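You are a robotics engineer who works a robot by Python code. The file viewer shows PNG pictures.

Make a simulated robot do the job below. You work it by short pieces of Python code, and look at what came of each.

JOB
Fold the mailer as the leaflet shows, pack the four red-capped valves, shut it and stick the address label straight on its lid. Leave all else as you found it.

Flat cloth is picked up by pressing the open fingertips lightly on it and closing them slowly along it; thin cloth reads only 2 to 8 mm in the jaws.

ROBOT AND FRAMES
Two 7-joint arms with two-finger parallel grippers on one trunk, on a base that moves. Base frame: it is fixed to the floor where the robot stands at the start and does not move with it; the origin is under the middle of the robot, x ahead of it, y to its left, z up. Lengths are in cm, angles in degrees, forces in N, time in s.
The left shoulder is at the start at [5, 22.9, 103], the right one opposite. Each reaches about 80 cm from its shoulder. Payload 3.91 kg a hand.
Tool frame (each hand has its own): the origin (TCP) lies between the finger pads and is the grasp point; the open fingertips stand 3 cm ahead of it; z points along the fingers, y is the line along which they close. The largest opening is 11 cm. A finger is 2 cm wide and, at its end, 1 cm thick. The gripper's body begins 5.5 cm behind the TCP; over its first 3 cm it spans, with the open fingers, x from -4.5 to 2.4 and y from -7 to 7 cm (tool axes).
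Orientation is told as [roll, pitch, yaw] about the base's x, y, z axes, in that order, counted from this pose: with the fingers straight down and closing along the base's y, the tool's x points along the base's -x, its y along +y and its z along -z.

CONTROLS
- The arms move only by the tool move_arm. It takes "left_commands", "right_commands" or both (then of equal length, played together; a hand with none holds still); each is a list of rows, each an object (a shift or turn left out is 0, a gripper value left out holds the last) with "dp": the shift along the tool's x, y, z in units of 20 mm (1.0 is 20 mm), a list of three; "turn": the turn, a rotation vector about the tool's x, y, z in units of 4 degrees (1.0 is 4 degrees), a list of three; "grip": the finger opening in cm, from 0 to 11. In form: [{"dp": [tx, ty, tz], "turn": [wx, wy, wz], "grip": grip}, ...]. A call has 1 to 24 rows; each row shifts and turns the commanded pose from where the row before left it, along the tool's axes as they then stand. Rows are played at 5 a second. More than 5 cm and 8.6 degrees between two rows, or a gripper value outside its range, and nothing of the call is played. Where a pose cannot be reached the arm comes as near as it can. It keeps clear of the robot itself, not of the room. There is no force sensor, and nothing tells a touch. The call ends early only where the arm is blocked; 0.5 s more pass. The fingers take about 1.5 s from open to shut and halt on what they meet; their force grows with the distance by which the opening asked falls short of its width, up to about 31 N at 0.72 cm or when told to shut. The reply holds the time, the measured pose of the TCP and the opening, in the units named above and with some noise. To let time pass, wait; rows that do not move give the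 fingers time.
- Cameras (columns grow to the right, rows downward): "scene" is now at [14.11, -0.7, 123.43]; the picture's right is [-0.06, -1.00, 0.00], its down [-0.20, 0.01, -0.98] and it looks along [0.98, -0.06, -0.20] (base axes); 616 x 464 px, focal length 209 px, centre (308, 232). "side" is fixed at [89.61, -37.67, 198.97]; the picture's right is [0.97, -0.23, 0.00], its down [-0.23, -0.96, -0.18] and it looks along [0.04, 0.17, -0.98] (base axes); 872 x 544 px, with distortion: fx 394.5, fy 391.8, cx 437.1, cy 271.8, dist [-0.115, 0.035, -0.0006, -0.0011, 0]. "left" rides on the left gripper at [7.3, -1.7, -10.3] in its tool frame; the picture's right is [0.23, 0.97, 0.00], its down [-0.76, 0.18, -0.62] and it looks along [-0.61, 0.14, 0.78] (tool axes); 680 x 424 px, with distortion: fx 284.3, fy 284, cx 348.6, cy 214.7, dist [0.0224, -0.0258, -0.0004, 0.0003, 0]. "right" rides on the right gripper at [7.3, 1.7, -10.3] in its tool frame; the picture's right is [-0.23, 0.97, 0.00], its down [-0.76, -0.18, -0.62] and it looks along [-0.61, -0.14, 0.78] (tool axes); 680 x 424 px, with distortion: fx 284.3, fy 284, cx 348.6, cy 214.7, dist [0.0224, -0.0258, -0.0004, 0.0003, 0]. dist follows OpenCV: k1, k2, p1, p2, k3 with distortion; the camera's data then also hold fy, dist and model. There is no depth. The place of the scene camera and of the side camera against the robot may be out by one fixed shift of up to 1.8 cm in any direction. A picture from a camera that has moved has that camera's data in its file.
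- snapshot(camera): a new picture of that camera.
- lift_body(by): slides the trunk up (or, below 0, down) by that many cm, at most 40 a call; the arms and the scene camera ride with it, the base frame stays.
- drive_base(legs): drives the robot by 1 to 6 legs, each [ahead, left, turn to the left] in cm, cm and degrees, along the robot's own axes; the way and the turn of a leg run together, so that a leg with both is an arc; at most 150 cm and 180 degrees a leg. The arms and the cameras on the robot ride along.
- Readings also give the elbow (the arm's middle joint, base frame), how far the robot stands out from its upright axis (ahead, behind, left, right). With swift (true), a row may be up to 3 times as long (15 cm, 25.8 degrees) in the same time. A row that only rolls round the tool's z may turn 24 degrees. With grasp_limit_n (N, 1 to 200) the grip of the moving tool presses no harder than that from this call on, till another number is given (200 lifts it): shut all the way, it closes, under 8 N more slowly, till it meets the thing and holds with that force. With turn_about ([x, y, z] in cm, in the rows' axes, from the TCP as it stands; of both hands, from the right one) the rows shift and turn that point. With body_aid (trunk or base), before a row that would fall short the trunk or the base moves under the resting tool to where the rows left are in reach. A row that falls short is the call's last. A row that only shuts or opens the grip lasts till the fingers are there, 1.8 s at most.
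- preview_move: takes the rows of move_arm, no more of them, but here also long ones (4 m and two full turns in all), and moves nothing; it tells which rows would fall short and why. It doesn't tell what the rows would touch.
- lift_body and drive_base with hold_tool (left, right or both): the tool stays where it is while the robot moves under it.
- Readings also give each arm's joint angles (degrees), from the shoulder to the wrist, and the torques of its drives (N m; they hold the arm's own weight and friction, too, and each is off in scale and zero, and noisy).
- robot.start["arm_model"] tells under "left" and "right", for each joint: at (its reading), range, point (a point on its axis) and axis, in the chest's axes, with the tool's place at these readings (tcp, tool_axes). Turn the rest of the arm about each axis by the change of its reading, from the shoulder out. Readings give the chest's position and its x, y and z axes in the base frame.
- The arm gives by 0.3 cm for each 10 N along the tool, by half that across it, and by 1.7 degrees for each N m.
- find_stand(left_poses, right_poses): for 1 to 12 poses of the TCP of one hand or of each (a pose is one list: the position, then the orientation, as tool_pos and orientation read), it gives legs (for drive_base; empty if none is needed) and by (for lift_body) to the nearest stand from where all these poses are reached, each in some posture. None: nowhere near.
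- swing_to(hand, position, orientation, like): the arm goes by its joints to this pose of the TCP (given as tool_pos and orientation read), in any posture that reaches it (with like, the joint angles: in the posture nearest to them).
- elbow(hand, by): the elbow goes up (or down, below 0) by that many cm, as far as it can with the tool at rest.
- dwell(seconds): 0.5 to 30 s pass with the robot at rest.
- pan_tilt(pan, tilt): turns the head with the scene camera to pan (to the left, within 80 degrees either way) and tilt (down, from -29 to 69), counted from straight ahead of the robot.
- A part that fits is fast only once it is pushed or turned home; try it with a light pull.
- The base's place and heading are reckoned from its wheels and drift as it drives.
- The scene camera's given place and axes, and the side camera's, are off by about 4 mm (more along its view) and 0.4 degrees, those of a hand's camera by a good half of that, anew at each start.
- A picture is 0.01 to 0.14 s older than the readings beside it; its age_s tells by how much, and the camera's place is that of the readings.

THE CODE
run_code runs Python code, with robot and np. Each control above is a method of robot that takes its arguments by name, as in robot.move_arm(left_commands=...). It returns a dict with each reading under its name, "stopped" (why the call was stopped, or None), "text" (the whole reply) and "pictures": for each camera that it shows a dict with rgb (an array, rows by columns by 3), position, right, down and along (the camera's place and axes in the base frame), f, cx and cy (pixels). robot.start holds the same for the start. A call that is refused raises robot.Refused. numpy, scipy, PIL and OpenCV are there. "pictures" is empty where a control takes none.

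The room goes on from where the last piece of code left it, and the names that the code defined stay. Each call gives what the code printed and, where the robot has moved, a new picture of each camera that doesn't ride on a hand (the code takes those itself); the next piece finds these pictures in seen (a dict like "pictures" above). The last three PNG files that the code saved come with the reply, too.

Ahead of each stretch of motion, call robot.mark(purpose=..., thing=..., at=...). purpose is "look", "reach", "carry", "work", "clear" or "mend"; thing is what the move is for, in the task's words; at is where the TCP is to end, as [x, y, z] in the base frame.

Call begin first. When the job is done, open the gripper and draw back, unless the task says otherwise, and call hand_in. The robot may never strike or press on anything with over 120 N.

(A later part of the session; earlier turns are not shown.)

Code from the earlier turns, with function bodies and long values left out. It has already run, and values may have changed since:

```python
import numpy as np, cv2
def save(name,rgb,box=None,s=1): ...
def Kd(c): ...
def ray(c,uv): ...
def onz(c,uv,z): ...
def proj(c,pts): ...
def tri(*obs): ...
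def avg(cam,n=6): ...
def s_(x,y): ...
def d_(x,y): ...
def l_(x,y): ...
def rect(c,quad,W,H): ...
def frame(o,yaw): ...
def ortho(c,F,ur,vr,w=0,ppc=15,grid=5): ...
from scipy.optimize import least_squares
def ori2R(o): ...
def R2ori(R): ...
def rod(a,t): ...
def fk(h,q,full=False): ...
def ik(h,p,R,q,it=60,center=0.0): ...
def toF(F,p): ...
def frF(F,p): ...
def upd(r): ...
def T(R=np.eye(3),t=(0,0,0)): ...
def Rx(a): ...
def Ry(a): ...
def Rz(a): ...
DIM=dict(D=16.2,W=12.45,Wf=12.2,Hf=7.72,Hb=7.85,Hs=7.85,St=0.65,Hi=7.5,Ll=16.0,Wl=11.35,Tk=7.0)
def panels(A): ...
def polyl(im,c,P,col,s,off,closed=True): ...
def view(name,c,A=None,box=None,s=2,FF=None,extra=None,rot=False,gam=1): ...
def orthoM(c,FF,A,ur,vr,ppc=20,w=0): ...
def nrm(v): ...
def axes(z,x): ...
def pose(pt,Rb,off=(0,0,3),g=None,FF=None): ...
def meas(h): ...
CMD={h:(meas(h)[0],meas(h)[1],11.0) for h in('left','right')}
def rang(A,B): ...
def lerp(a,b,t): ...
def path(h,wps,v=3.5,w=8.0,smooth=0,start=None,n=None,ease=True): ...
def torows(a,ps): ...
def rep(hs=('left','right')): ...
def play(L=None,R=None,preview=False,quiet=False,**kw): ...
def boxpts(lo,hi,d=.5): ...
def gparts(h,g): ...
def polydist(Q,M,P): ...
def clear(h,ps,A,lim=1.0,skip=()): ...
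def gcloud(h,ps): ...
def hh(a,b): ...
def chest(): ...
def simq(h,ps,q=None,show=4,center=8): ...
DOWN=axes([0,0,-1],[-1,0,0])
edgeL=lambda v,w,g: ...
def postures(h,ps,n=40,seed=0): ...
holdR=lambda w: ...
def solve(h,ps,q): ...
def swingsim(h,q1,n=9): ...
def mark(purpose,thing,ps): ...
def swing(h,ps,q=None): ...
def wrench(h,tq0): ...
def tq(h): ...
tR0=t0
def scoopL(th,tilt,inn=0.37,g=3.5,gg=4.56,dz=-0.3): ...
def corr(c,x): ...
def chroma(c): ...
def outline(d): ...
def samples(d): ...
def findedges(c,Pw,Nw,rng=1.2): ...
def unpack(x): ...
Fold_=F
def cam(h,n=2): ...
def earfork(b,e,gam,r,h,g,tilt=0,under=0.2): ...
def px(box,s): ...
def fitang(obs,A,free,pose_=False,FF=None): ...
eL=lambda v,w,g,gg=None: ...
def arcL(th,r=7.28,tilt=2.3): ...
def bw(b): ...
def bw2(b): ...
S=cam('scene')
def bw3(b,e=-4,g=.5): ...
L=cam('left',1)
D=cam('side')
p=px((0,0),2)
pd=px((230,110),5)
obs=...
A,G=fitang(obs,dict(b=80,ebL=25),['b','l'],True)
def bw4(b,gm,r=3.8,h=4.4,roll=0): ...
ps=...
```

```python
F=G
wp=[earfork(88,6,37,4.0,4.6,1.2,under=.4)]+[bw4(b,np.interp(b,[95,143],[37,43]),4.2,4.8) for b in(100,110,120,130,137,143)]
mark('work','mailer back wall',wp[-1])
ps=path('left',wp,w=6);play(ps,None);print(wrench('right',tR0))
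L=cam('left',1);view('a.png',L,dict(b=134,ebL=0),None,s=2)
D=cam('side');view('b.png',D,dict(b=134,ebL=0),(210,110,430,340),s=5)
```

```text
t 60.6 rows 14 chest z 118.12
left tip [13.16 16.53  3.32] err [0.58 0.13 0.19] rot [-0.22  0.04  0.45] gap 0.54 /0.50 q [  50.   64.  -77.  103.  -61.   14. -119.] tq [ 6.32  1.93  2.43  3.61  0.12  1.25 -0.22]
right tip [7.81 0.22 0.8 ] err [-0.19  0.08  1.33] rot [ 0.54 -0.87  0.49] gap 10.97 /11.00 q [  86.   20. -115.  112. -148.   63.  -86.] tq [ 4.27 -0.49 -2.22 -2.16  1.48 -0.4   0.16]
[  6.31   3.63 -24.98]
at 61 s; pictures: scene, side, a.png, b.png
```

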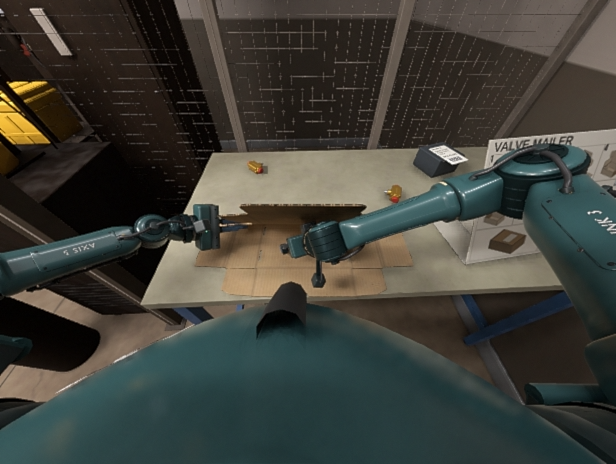

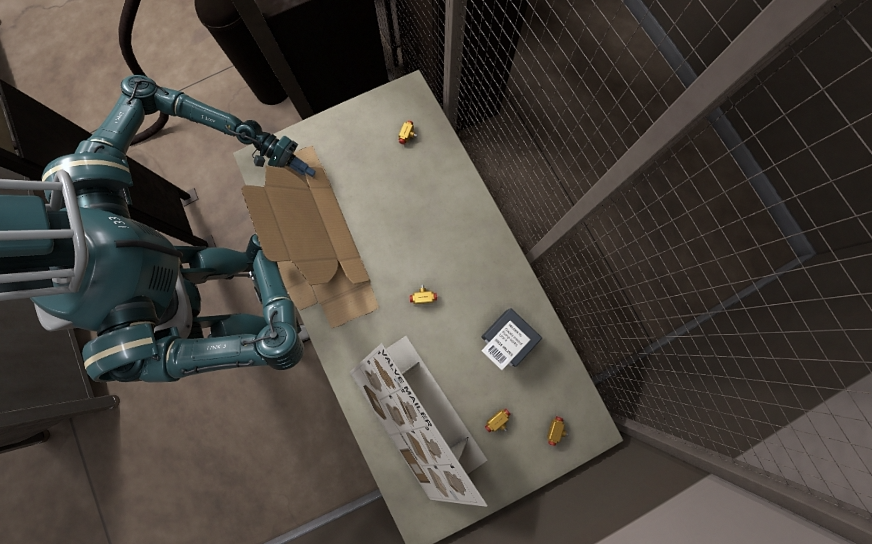

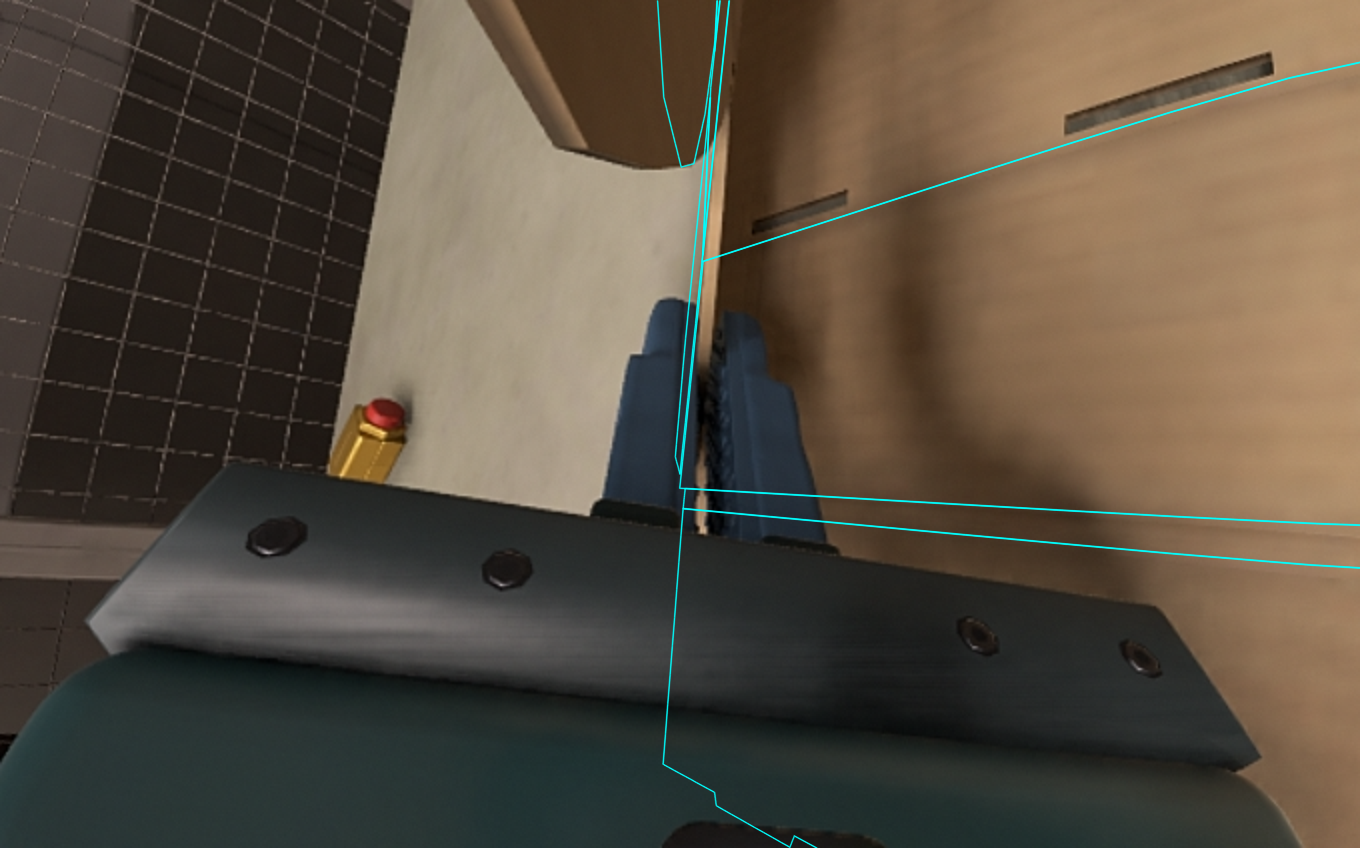

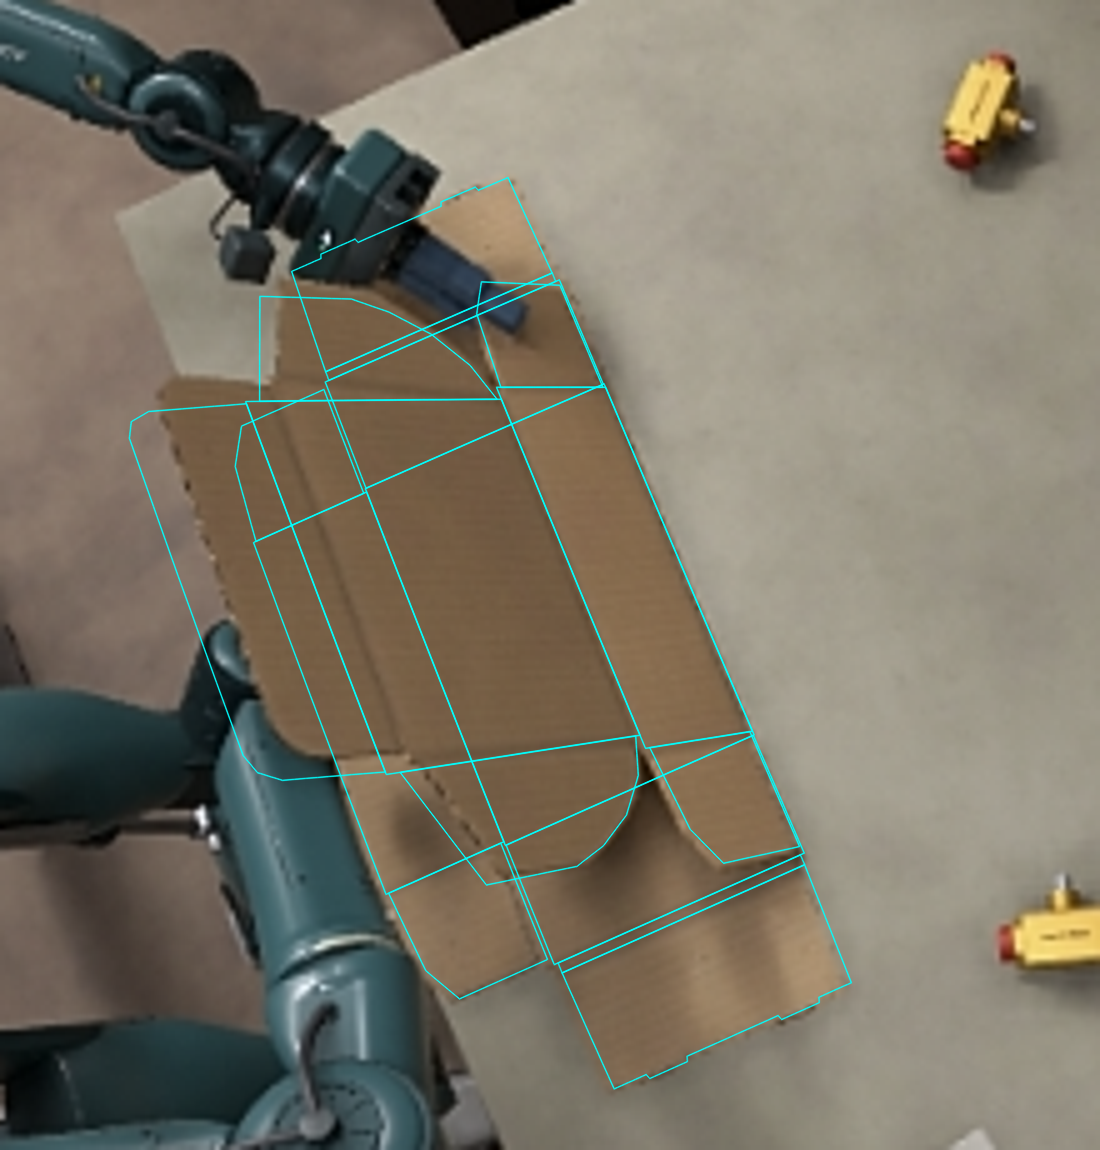

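```python
wp=[bw4(130,41,4.2,4.8),earfork(112,-2,39,4.2,4.8,1.0,under=.5),earfork(92,8,36,4.2,4.8,3.2,under=1.7),earfork(90,10,36,9.5,8.2,4.0,under=2.1)]
mark('clear','mailer back wall',wp[-1])
play(path('left',wp,w=7,v=2.5),None)
L=cam('left',1);view('a.png',L,dict(b=91,ebL=15),None,s=2)
D=cam('side');view('b.png',D,dict(b=91,ebL=15),(210,110,430,340),s=5)
```

```text
t 63.7 rows 12 chest z 117.88
left tip [14.68 21.54  8.05] err [ 0.01 -0.03 -0.16] rot [-0.21  0.02  0.02] gap 4.04 /4.00 q [ 69.  60. -82.  82. -45.  57. -79.] tq [12.48  1.32  6.85 -0.66  0.81  0.05  0.08]
right tip [7.85 0.24 0.62] err [-0.15  0.1   1.15] rot [ 0.25 -0.97  0.64] gap 10.97 /11.00 q [  86.   20. -115.  112. -147.   64.  -86.] tq [ 4.82  0.05 -1.59 -1.77  1.29 -0.11  0.31]
at 64 s; pictures: scene, side, a.png, b.png
```

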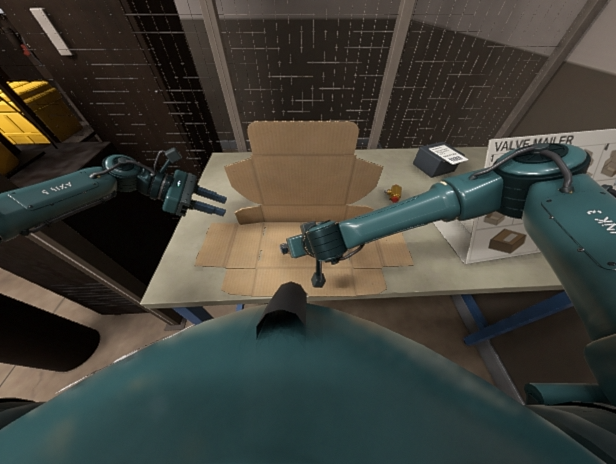

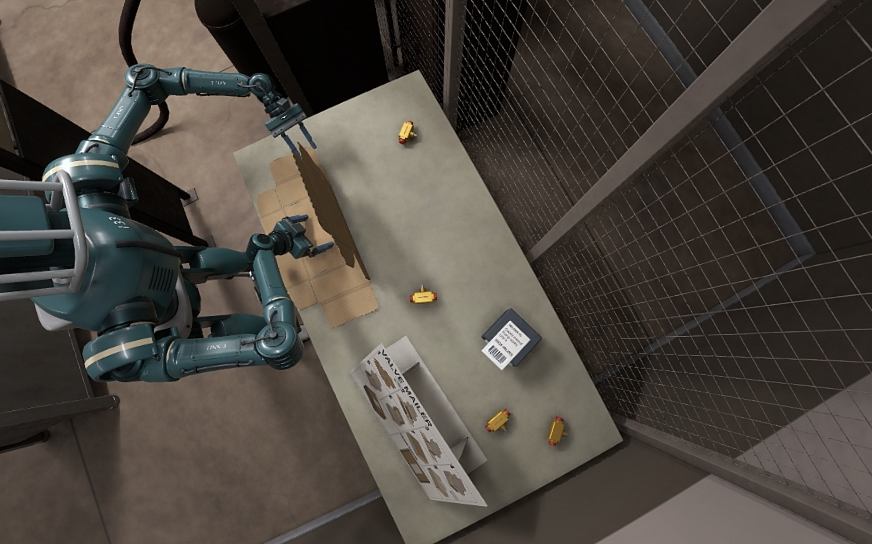

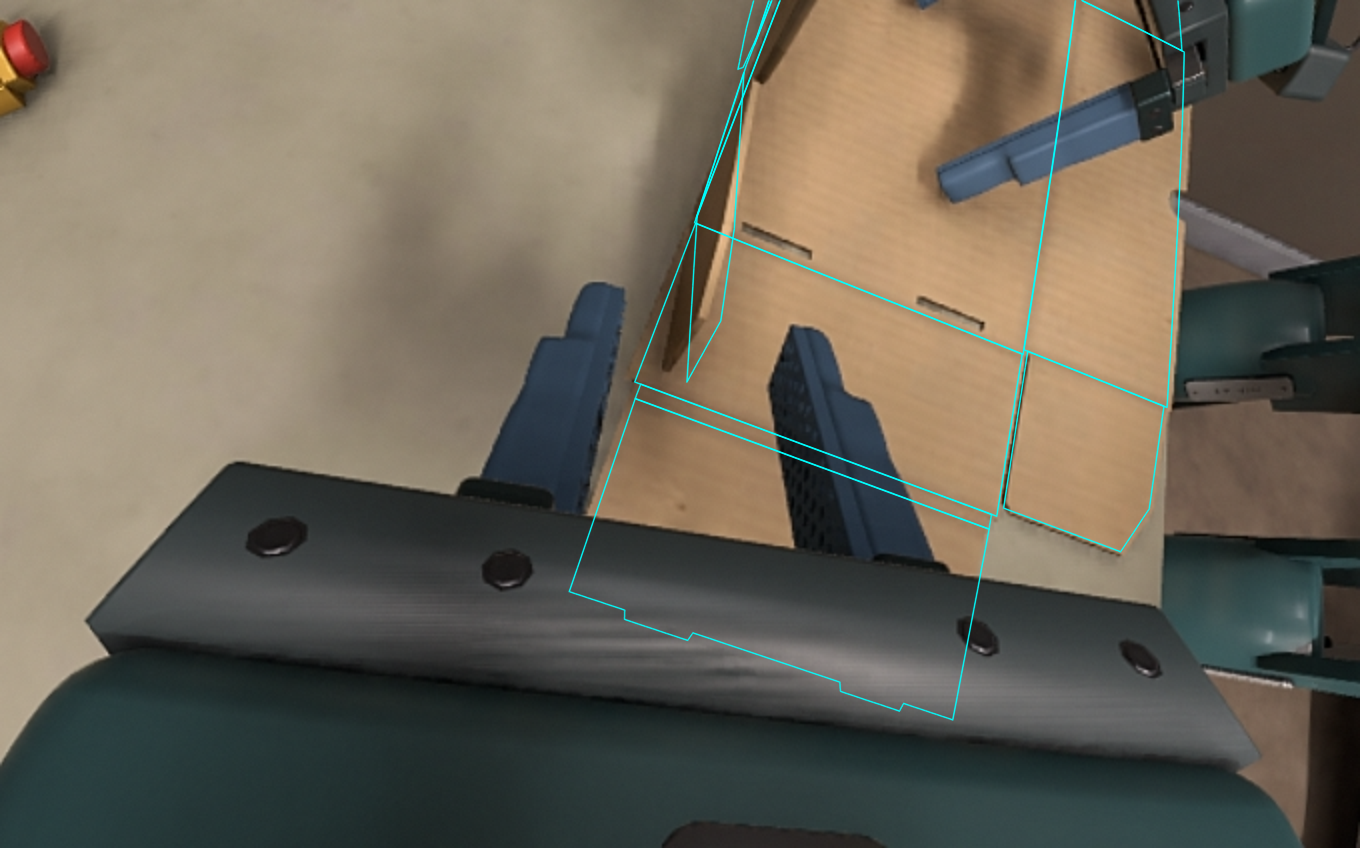

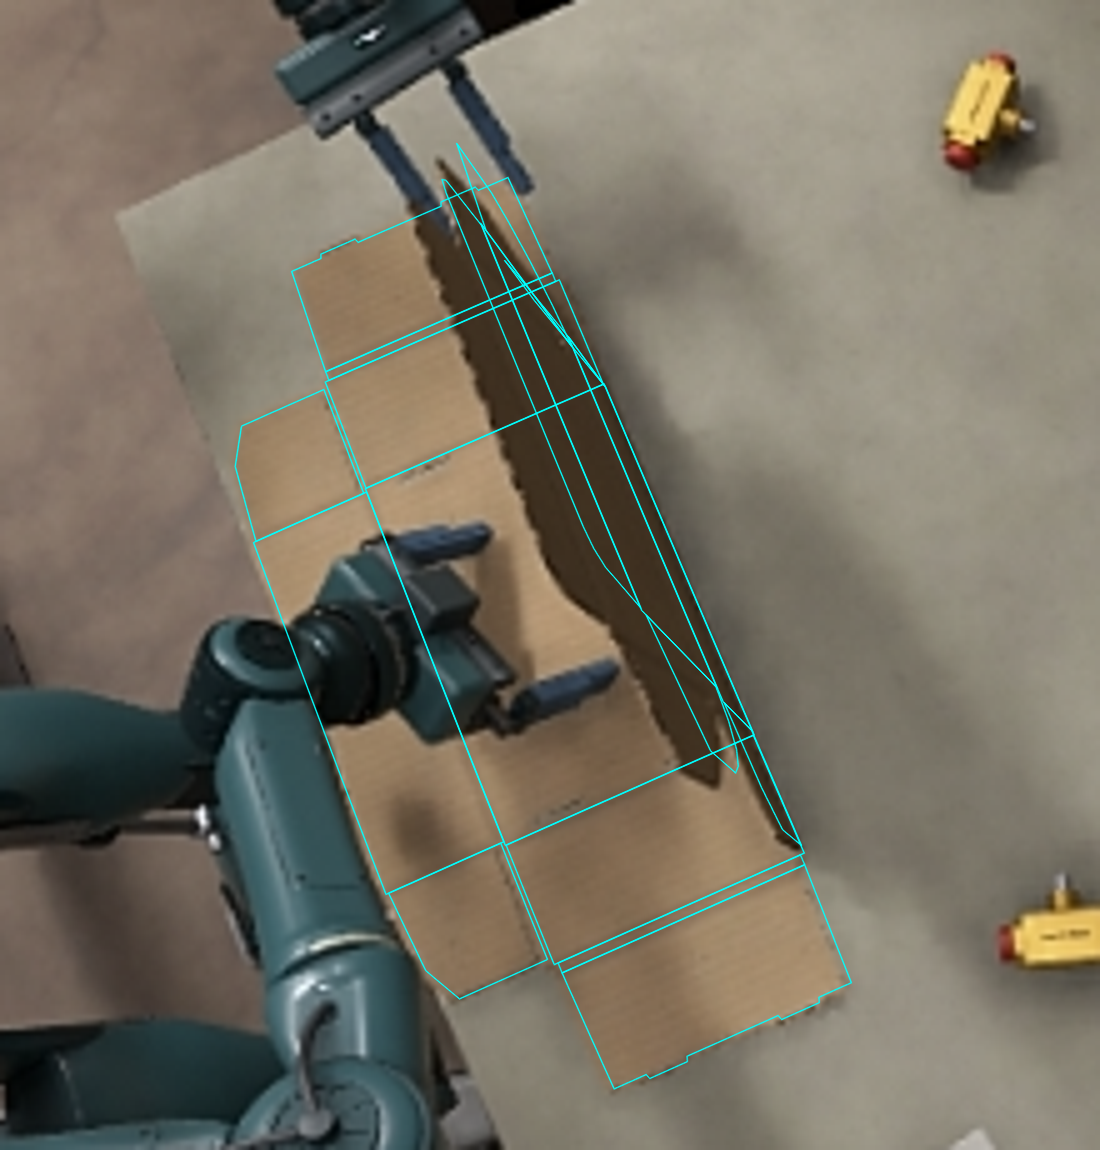

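```python
c=CMD['right'];u_=F[1][:,0];v_=F[1][:,1];w_=np.array([0,0,1.])
def sh(c,du=0,dv=0,dw=0,g=None): return (c[0]+F[1]@[du,dv,dw],c[1],c[2] if g is None else g)
tgt=sh(c,-1.7,0,.55)
mark('work','mailer',tgt)
play(None,[sh(c,-.1,0,.55),sh(c,-.6,0,.55),sh(c,-1.2,0,.55),tgt]);print(wrench('right',tR0))
F=frame(frF(F,[-1.5,0,0]),np.degrees(np.arctan2(F[1][1,0],F[1][0,0])))
A=dict(b=94,l=1,ebL=9)
L=cam('left',1);view('a.png',L,A,None,s=2)
R=cam('right',1);view('c.png',R,A,None,s=2)
D=cam('side');save('b.png',orthoM(D,F,A,(-14,22),(-32,32),20))
```

```text
t 64.9 rows 4 chest z 117.86
left tip [14.72 21.55  7.94] err [ 0.04 -0.02 -0.26] rot [-0.01  0.06  0.32] gap 4.04 /4.00 q [ 70.  60. -82.  82. -45.  57. -79.] tq [11.4   1.53  6.82 -0.02  0.95 -0.09  0.  ]
right tip [6.7  0.07 0.63] err [ 0.38 -0.06  0.6 ] rot [ 0.49 -1.21  0.06] gap 10.97 /11.00 q [  86.   20. -115.  115. -149.   66.  -83.] tq [ 5.65 -0.63 -0.25  2.44  1.73 -0.5   0.1 ]
[ -5.94  -0.96 -11.44]
at 65 s; pictures: scene, side, a.png, c.png, b.png
```

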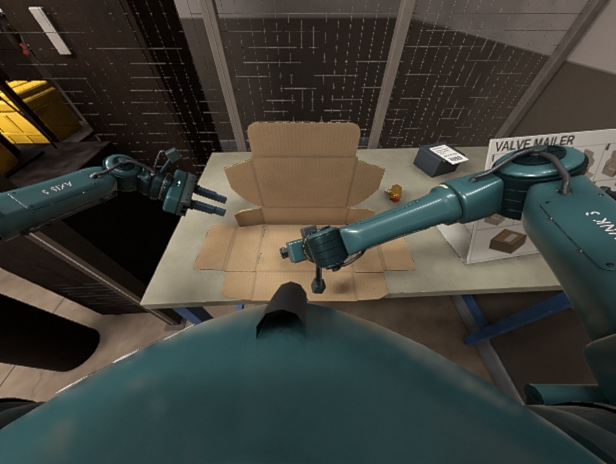

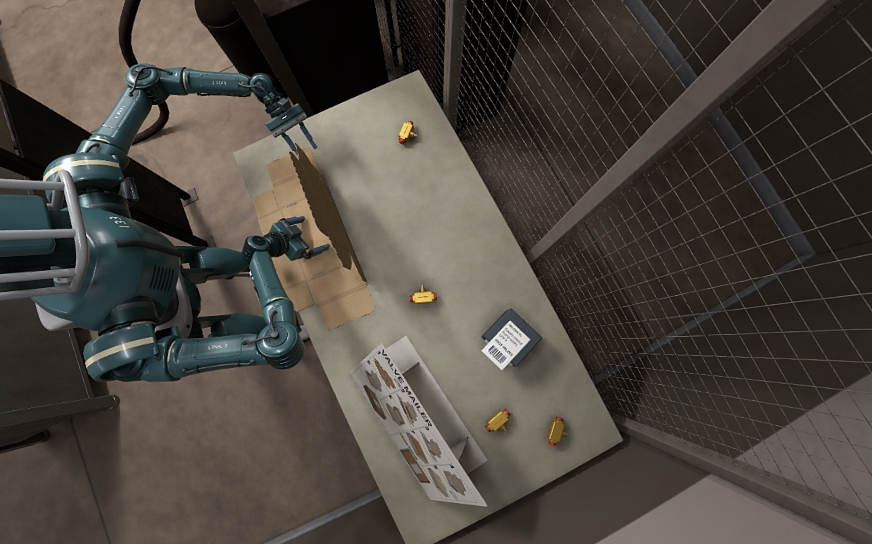

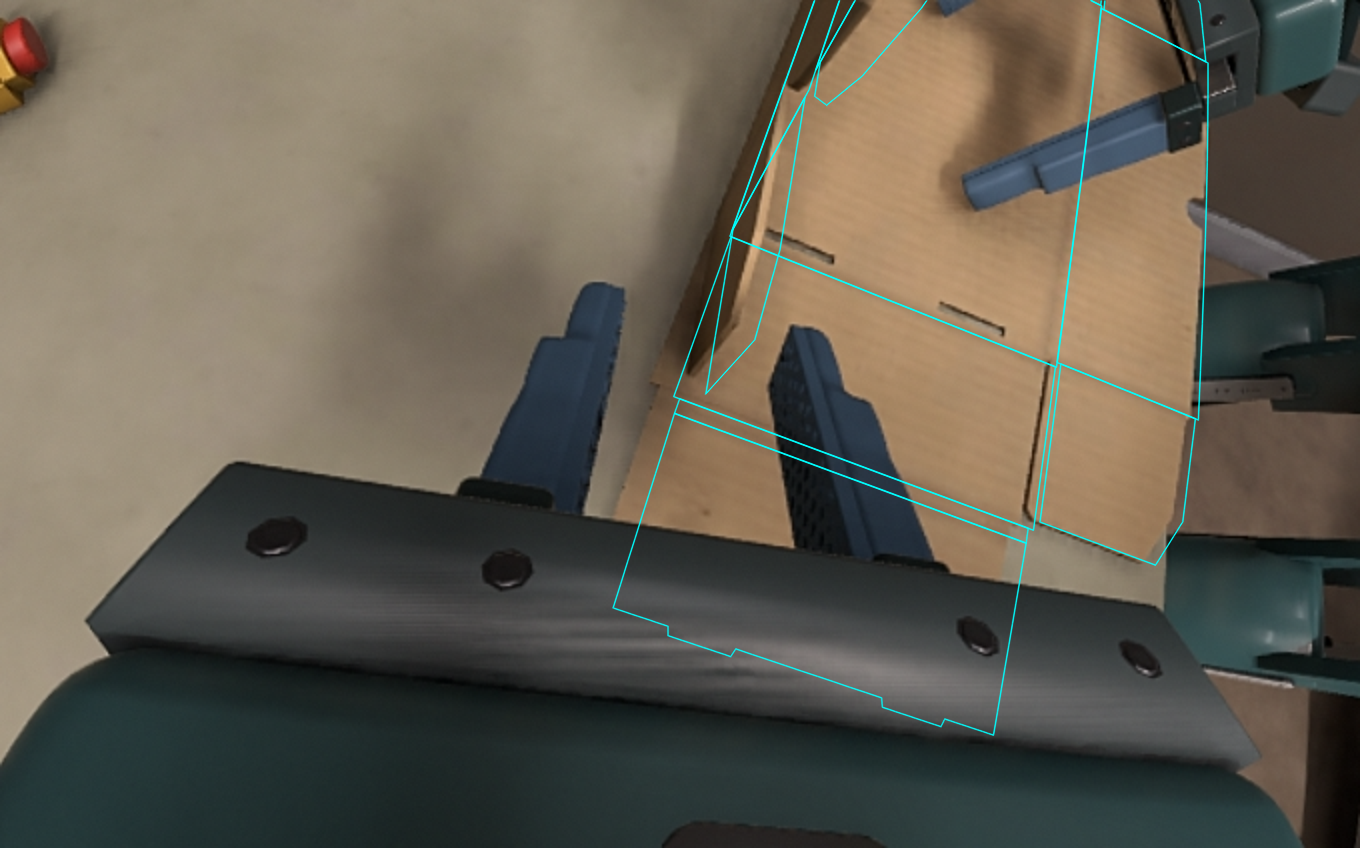

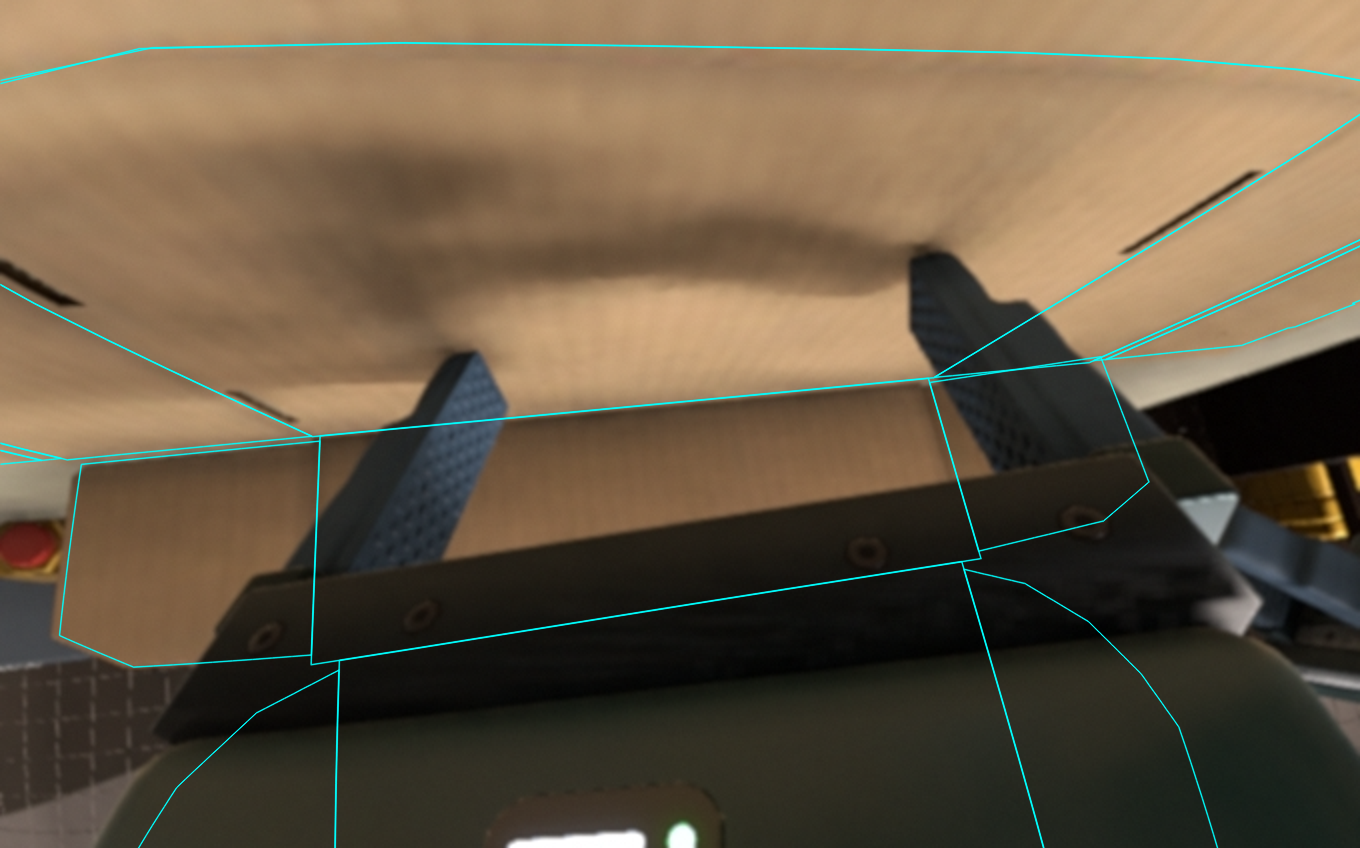

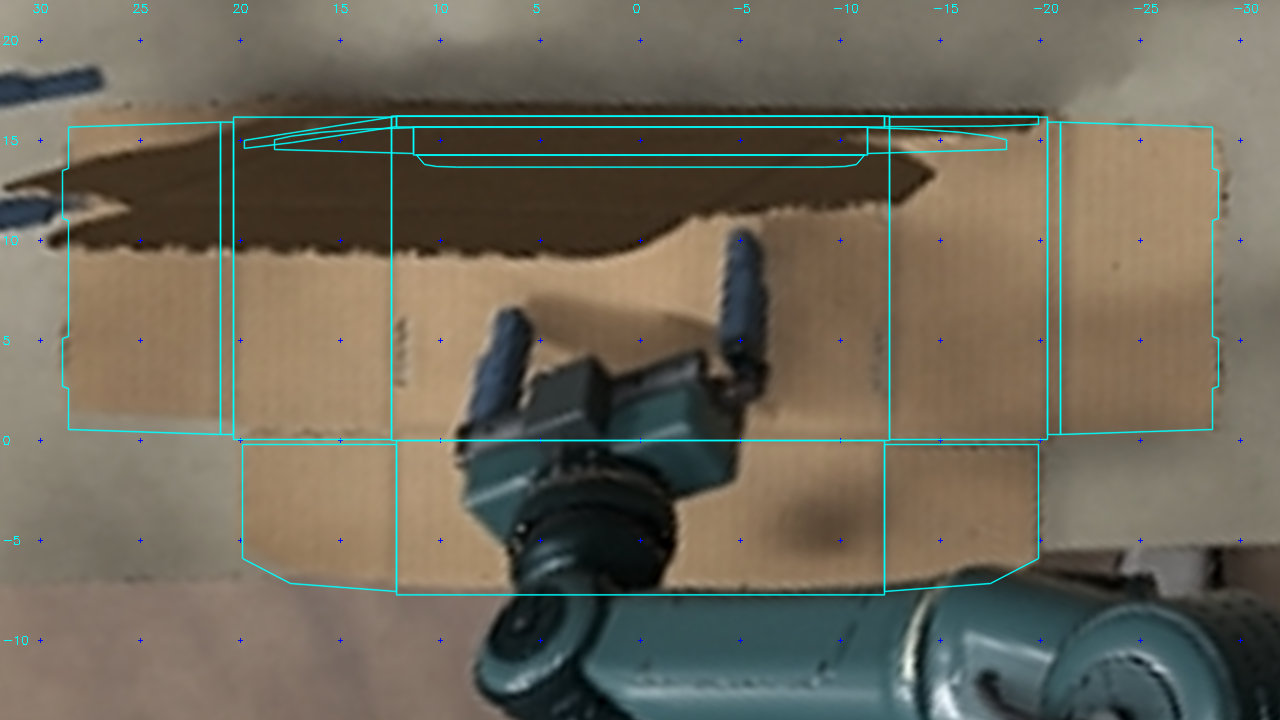

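```python
def yawF(G): return np.degrees(np.arctan2(G[1][1,0],G[1][0,0]))
def flatsegs(sides='LR',ears=False):
    D=DIM['D'];r=28.62;S=[(.28,21.5,.54,28),(1,r,2.2,r),(5.8,r,10.4,r),(14.1,r,15.2,r),(D-.54,28,D-.28,21.5)]
    if ears:S.append((-5.5,19.97,-.8,19.97))
    P=[];N=[]
    for u0,v0,u1,v1 in S:
        t=nrm([u1-u0,v1-v0]);n=np.array([-t[1],t[0]])
        for s in [1 if c=='L' else -1 for c in sides]:
            for k in np.linspace(0,1,8): P.append([u0+(u1-u0)*k,s*(v0+(v1-v0)*k),0]);N.append([n[0],s*n[1],0])
    return np.array(P),np.array(N)
def fitflat(cs,P,N,G=None):
    G0=G or F;x=np.zeros(3);mk=lambda x:frame(frF(G0,[x[0],x[1],0]),yawF(G0)+x[2])
    for it in range(3):
        G=mk(x);obs=[findedges(c,frF(G,P),N@G[1].T) for c in cs]
        def res(x):
            G=mk(x);r=[x*.01]
            for cc,ob in zip(cs,obs):
                if not ob: continue
                ii=[o[0] for o in ob];uv=np.array([o[1] for o in ob]);Pw=frF(G,P[ii]);Nw=N[ii]@G[1].T;Pw[:,2]-=.17*(((cc['position']-Pw)*Nw).sum(1)>0)
                a=proj(cc,Pw);t=proj(cc,Pw+.1*np.cross([0,0,1],Nw))-a;t/=np.linalg.norm(t,axis=1)[:,None]
                r.append(((uv-a)[:,0]*t[:,1]-(uv-a)[:,1]*t[:,0])/.6)
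            return np.concatenate(r)
        s=least_squares(res,x,loss='soft_l1');x=s.x
    print('fit',x,[len(o) for o in obs],round(np.median(np.abs(s.fun)),2));return mk(x)
S=cam('scene')
F=fitflat([D,S,L],*flatsegs(ears=True))
TAB=[frF(Fold_,[-8.75+0.48,10,0]),frF(Fold_,[-7.1+.48,-20,0])];print('table edge',[toF(F,t) for t in TAB])
holdL=lambda w,u=7.8,v=5.8,g=9:pose([u,v,w],DOWN,(0,0,3),g)
RP=Ry(-30)@DOWN
pushF=lambda u,w,R_=RP,v=-10.3:pose([u,v,w],R_,(-1,0,3),0.0)
c=CMD['left'];Rb=F[1].T@c[1]
pl=path('left',[pose([7,22,10],lerp((0*u_,Rb,0),(0*u_,DOWN,0),.3)[1],g=5),pose([6.5,14,9],lerp((0*u_,Rb,0),(0*u_,DOWN,0),.75)[1],g=8),holdL(4),holdL(.3)],smooth=1)
pr=path('right',[sh(CMD['right'],-.5,-.5,3.5),pose([-9,-9,4],Rz(5)@RP,(-1,0,3),2),pushF(-10,-.5),pushF(-8.0,-2.3)],smooth=1,v=2.5)
print(len(pl),len(pr));n=max(len(pl),len(pr));pr+=pr[-1:]*(n-len(pr));pl+=pl[-1:]*(n-len(pl))
for a,b in zip(pl,pr): print(hh(a,b),clear('left',a,A,1.5),clear('right',b,A,.5))
simq('left',pl,show=6);q=simq('right',pr,show=6)
play(pl,pr,preview=True)
```

```text
fit [ 0.48 -0.03 -1.07] [92, 80, 15] 0.38
table edge [array([-7.47, 10.13,  0.42]), array([ -5.99, -19.88,   0.42])]
17 13
17.1 {} {}
17.2 {} {}
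18.9 {} {}
20.6 {} {}
22.1 {} {}
23.7 {} {}
24.7 {} {}
25.5 {} {}
25.9 {'body:wL': 0.88} {}
25.5 {'body:wL': 0.74} {}
24.3 {'body:wL': 0.92} {'tip+:table': -1.46, 'tip-:table': -1.46}
22.1 {'body:wL': 1.34} {'tip+:table': -2.74, 'fing+:table': -0.14, 'tip-:table': -2.74, 'fing-:table': -0.14}
19.5 {} {'tip+:table': -3.3, 'fing+:table': -0.7, 'tip-:table': -3.3, 'fing-:table': -0.7}
17.0 {'wrist:tuck': 1.11} {'tip+:table': -3.3, 'fing+:table': -0.7, 'tip-:table': -3.3, 'fing-:table': -0.7}
14.3 {} {'tip+:table': -3.3, 'fing+:table': -0.7, 'tip-:table': -3.3, 'fing-:table': -0.7}
13.1 {'tip+:table': 1.45, 'tip-:table': 1.45} {'tip+:table': -3.3, 'fing+:table': -0.7, 'tip-:table': -3.3, 'fing-:table': -0.7}
12.6 {'tip+:table': 0.3, 'tip-:table': 0.3} {'tip+:table': -3.3, 'fing+:table': -0.7, 'tip-:table': -3.3, 'fing-:table': -0.7}
  5 [ 73.  61. -77.  97. -65.  74. -90.] e 0.0 elb [-16.22  49.    28.09]
  11 [  86.   41.  -90.  100.  -82.   81. -102.] e 0.0 elb [-7.81 41.75 30.69]
  16 [  84.   23. -101.   93.  -96.   77. -108.] e 0.0 elb [-3.19 32.9  29.3 ]
  5 [  87.   25. -114.  137. -144.   85.  -70.] e 0.0 elb [ -3.83 -34.54  30.23]
  11 [  83.   21. -130.  142. -152.   92.  -46.] e 0.1 elb [ -3.44 -32.54  27.5 ]
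  16 [  81.   23. -129.  141. -153.   91.  -49.] e 0.0 elb [ -3.9  -33.49  26.81]
right hand would fall short: row 9, 10 (row 9: joint 4 at its end (1 is at the shoulder); short by 2.5 cm and 2.0 degrees; another posture of the arm reaches the last pose; with body_aid the robot looks for a place from which the rows are in reach)
at 65 s; pictures: scene, side
```

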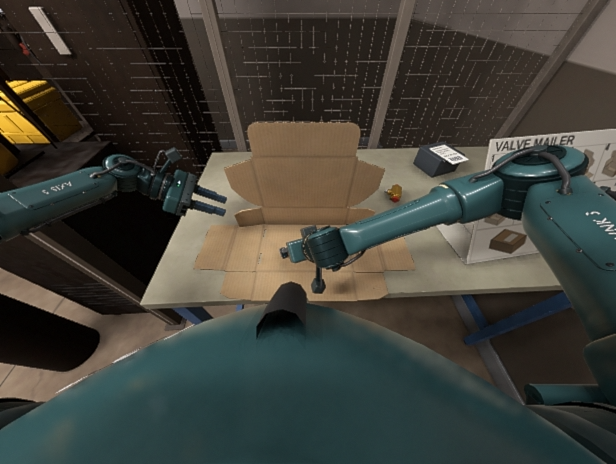

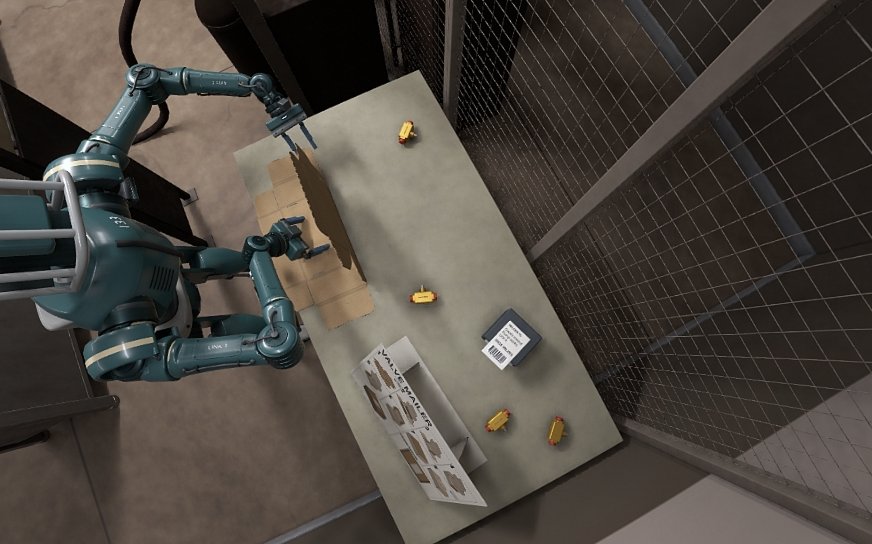

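```python
RP=Ry(-24)@DOWN
pushF=lambda u,w,R_=None,v=-10.3:pose([u,v,w],RP if R_ is None else R_,(-1,0,3),0.0)
mid=lambda A_,B_,t:lerp((np.zeros(3),A_,0),(np.zeros(3),B_,0),t)[1]
pl=path('left',[pose([6,22,10],mid(Rb,DOWN,.3),g=5),pose([4.5,13,8],mid(Rb,DOWN,.8),g=8),holdL(3,7.2),holdL(.3)],smooth=1)
pr=path('right',[sh(CMD['right'],-.5,-.5,3.5),pose([-5,-8,3.5],Rz(5)@RP,(-1,0,3),2),pushF(-8.9,1.6)],smooth=1,v=2.5)
pr+=path('right',[pushF(-7.1,-2.45)],start=pr[-1],v=1.5)
print(len(pl),len(pr));n=max(len(pl),len(pr));pr+=pr[-1:]*(n-len(pr));pl+=pl[-1:]*(n-len(pl))
print(min(hh(a,b) for a,b in zip(pl,pr)),[clear('left',a,A,1.5) for a in pl])
def ok(L=None,R=None):
    n=max(len(L or []),len(R or []));args={}
    for h,ps in(('left',L),('right',R)):
        if ps:
            ps=list(ps)+[ps[-1]]*(n-len(ps))
            if n>24: ps=[ps[i] for i in np.unique(np.round(np.linspace(0,n-1,24)).astype(int))]
            args[h+'_commands']=torows(CMD[h],ps)
    t=robot.preview_move(**args)['text'];print(t);return 'short' not in t
if ok(pl,pr):
    mark('reach','mailer front wall',pr[-1]);play(pl,pr);tL0=tq('left')
    L=cam('left',1);view('a.png',L,A,None,s=2);R=cam('right',1);view('b.png',R,A,None,s=2)
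```

```text
17 16
11.1 [{}, {}, {}, {}, {}, {}, {}, {}, {}, {}, {}, {}, {}, {}, {}, {'tip+:table': 1.42, 'tip-:table': 1.42}, {'tip+:table': 0.3, 'tip-:table': 0.3}]
right hand would fall short: row 10, 11 (row 10: joint 4 at its end (1 is at the shoulder); short by 0.8 cm and 1.0 degrees; another posture of the arm reaches the last pose; with body_aid the robot looks for a place from which the rows are in reach)
at 65 s; pictures: scene, side
```

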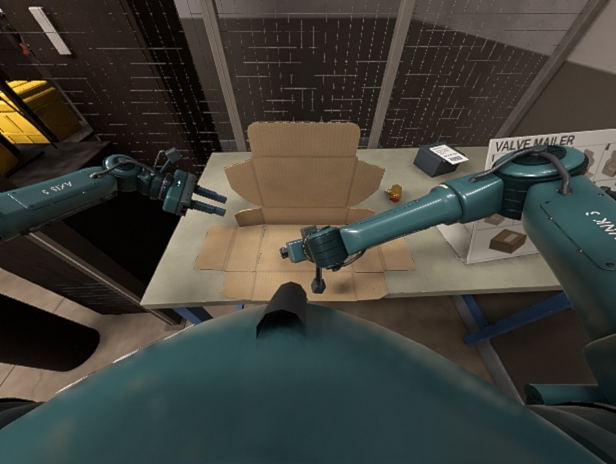

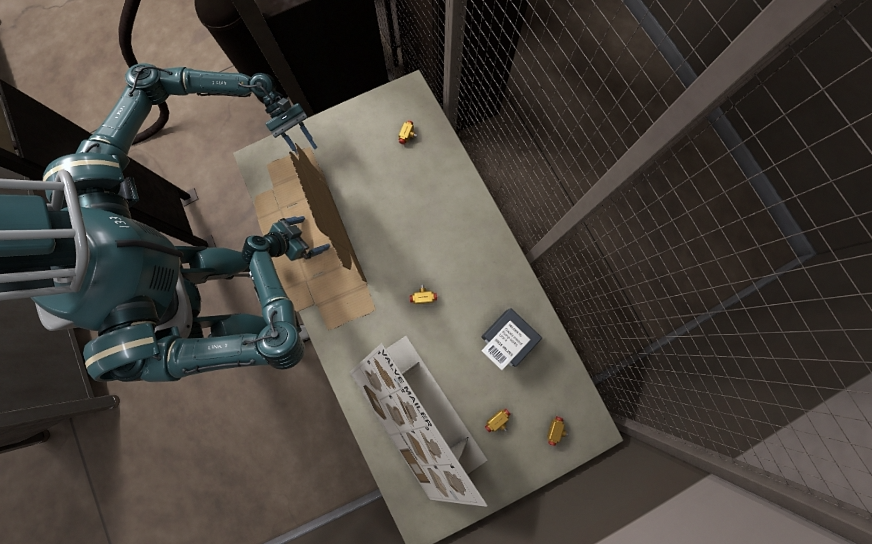

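```python
pushF=lambda u,w,R_=None,v=-9.3:pose([u,v,w],RP if R_ is None else R_,(-1,0,3),0.0)
pr=path('right',[sh(CMD['right'],-.5,-.5,3.5),pose([-5,-7.5,3.2],Rz(5)@Ry(-20)@DOWN,(-1,0,3),2),pushF(-8.7,1.2,Ry(-18)@DOWN)],smooth=1,v=2.5)
pr+=path('right',[pushF(-7.1,-2.45)],start=pr[-1],v=1.5)
print([round(toF(F,gcloud('right',p))[:,2].min(),1) for p in pr],[round(toF(F,p[0]+p[1]@[-1,0,3])[0],1) for p in pr])
if ok(pl,pr):
    mark('reach','mailer front wall',pr[-1]);play(pl,pr);tL0=tq('left')
    L=cam('left',1);view('a.png',L,A,None,s=2);R=cam('right',1);view('b.png',R,A,None,s=2)
```

```text
[np.float64(0.7), np.float64(2.2), np.float64(2.6), np.float64(2.7), np.float64(2.6), np.float64(2.6), np.float64(2.5), np.float64(2.2), np.float64(1.7), np.float64(0.9), np.float64(0.6), np.float64(-0.0), np.float64(-1.1), np.float64(-2.1), np.float64(-2.9), np.float64(-3.3)] [np.float64(7.8), np.float64(6.8), np.float64(4.9), np.float64(3.0), np.float64(1.2), np.float64(-0.7), np.float64(-2.6), np.float64(-4.6), np.float64(-6.6), np.float64(-8.0), np.float64(-8.7), np.float64(-8.5), np.float64(-8.0), np.float64(-7.6), np.float64(-7.3), np.float64(-7.1)]
every row is in reach
t 69.5 rows 17 chest z 118.52
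left tip [7.79 5.82 0.06] err [-0.01  0.02 -0.24] rot [0.   0.   0.07] gap 8.99 /9.00 q [  81.   23.  -98.   93.  -99.   79. -108.] tq [14.43 -0.4   6.59 -0.23  0.3   0.17  0.07]
right tip [-7.93 -9.18 -2.79] err [0.1  0.12 0.07] rot [ 0.    0.3  -0.13] gap 0.01 /0.00 q [  78.   27. -121.  137. -145.   86.  -58.] tq [ 9.55  0.34  3.33  2.33 -0.28  0.21  0.03]
at 70 s; pictures: scene, side, a.png, b.png
```

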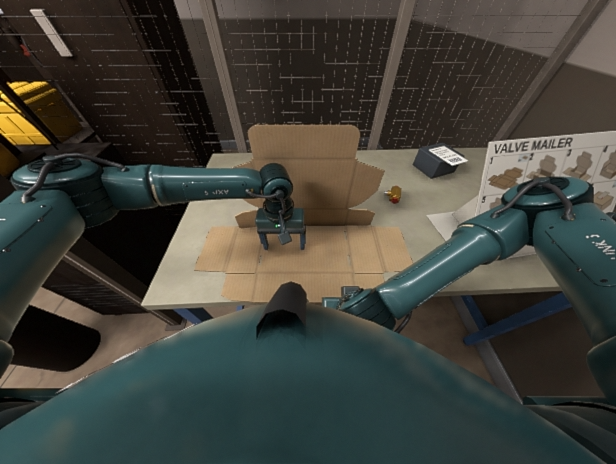

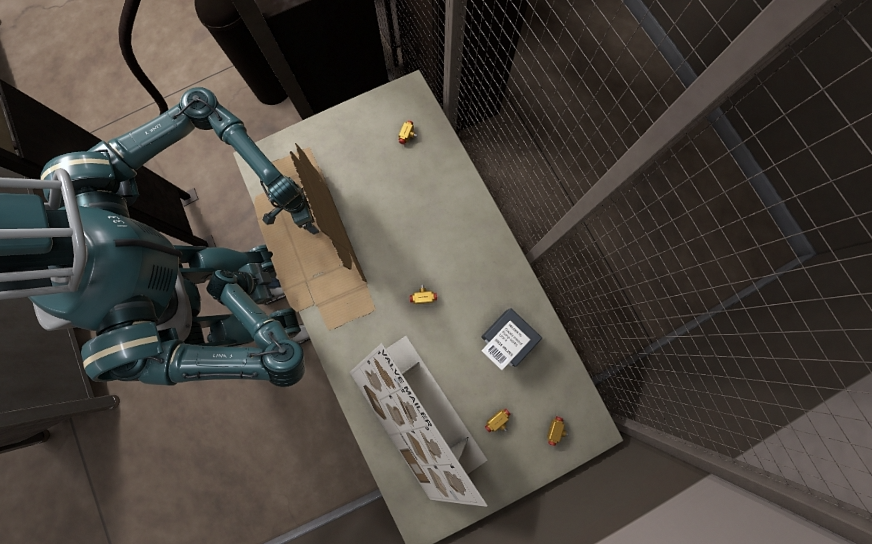

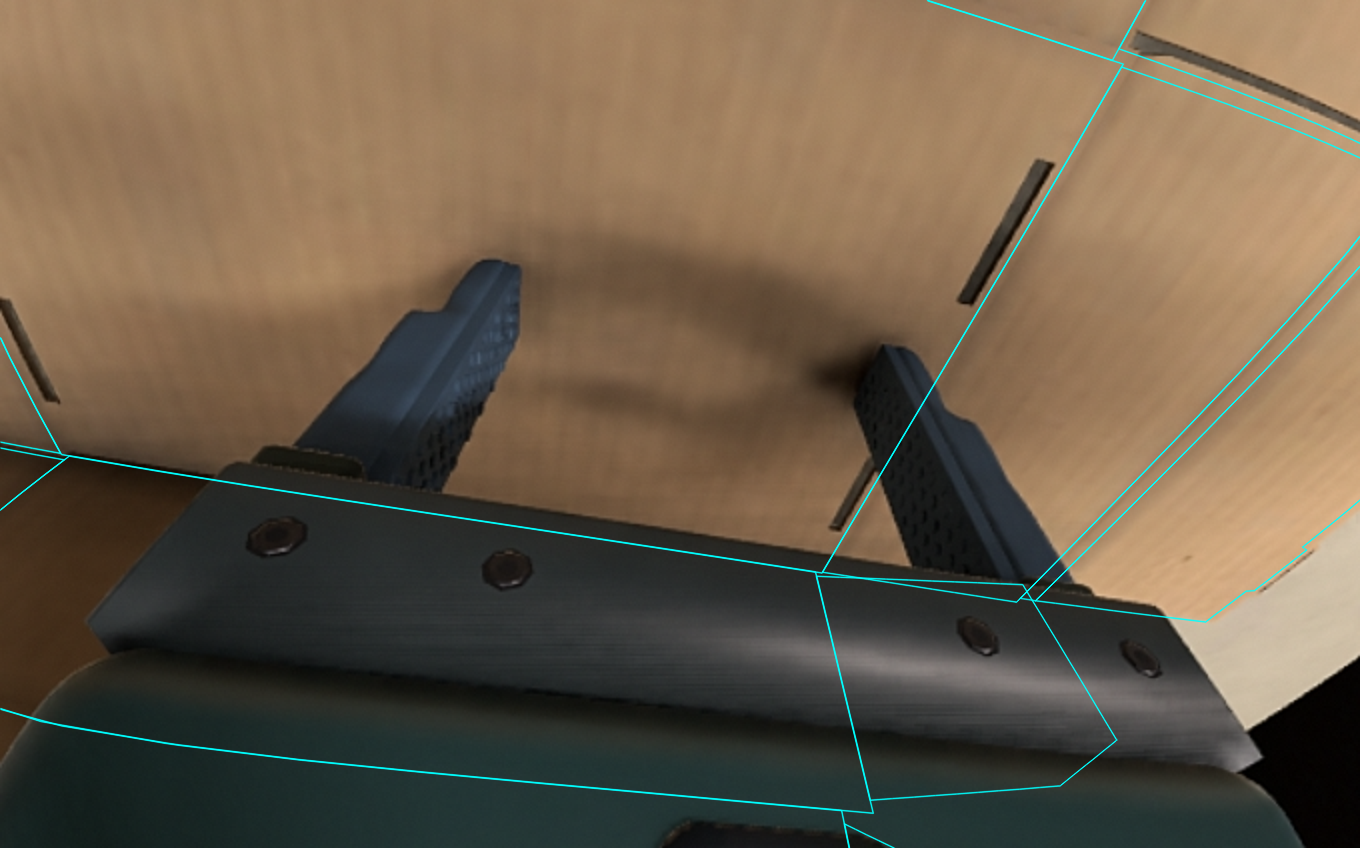

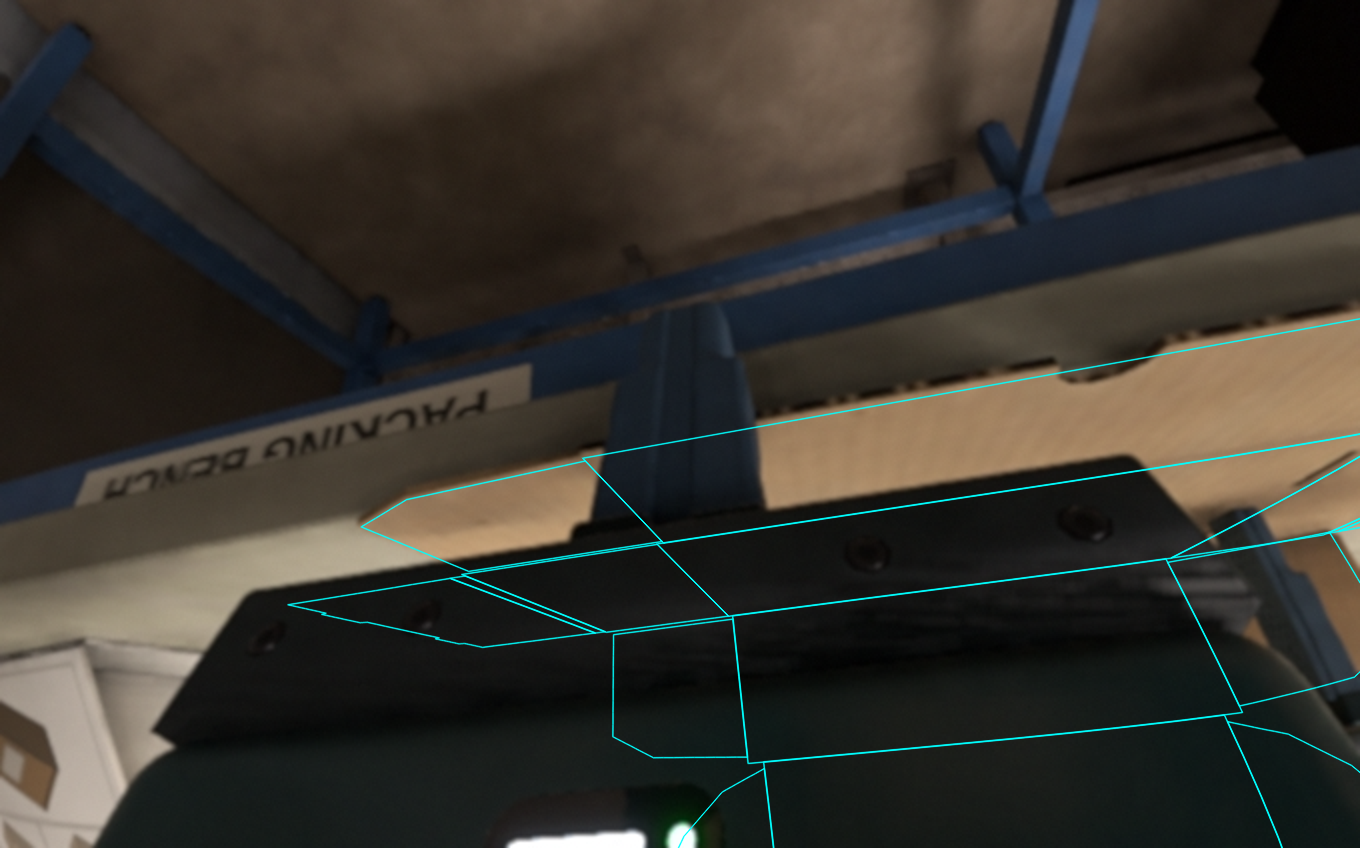

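```python
F=frame(frF(F,[-0.12,0.05,0]),yawF(F))
arcF=lambda a,r=6.3:pushF(-r*np.cos(np.radians(a)),r*np.sin(np.radians(a)))
wp=[pushF(-6.95,-1.6),pushF(-6.85,-.6),pushF(-6.6,.4),pushF(-6.15,1.5)]+[arcF(a) for a in list(range(24,131,8))+[134]]
pr=[CMD['right']]+path('right',wp[:4],v=1.0,ease=False)+path('right',wp[4:],v=1.4,start=wp[3])
pl=[holdL(-.6)]
print(hh(pl[0],pr[-1]),clear('left',pl[0],dict(b=94,l=1,f=134),1.5))
if ok(pl,pr):
    mark('work','mailer front wall',pr[-1]);play(pl,pr);print(wrench('left',tL0))
    A=dict(b=94,l=1,ebL=9,f=134)
    L=cam('left',1);view('a.png',L,A,None,s=2);R=cam('right',1);view('b.png',R,A,None,s=2)
    D=cam('side');view('c.png',D,A,(230,130,410,340),s=5)
```

```text
4.6 {'tip+:table': -0.6, 'fing+:front': 1.45, 'tip-:table': -0.6, 'fing-:front': 1.45}
every row is in reach
t 73.4 rows 17 chest z 118.43
left tip [7.98 5.68 0.13] err [ 0.15 -0.11  0.73] rot [-0.1  -0.4   0.67] gap 8.99 /9.00 q [  81.   23.  -98.   92. -100.   78. -108.] tq [ 7.5  -0.6   1.45  0.01  0.77  0.32 -0.19]
right tip [ 3.3  -9.26  4.35] err [-0.16  0.03  0.23] rot [ 0.18 -0.1   0.05] gap 0.01 /0.00 q [  90.   33. -109.  126. -126.   78.  -80.] tq [10.93  0.82  3.8  -1.33 -0.8   0.49  0.11]
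[ -2.31  -0.15 -15.36]
at 73 s; pictures: scene, side, a.png, b.png, c.png
```

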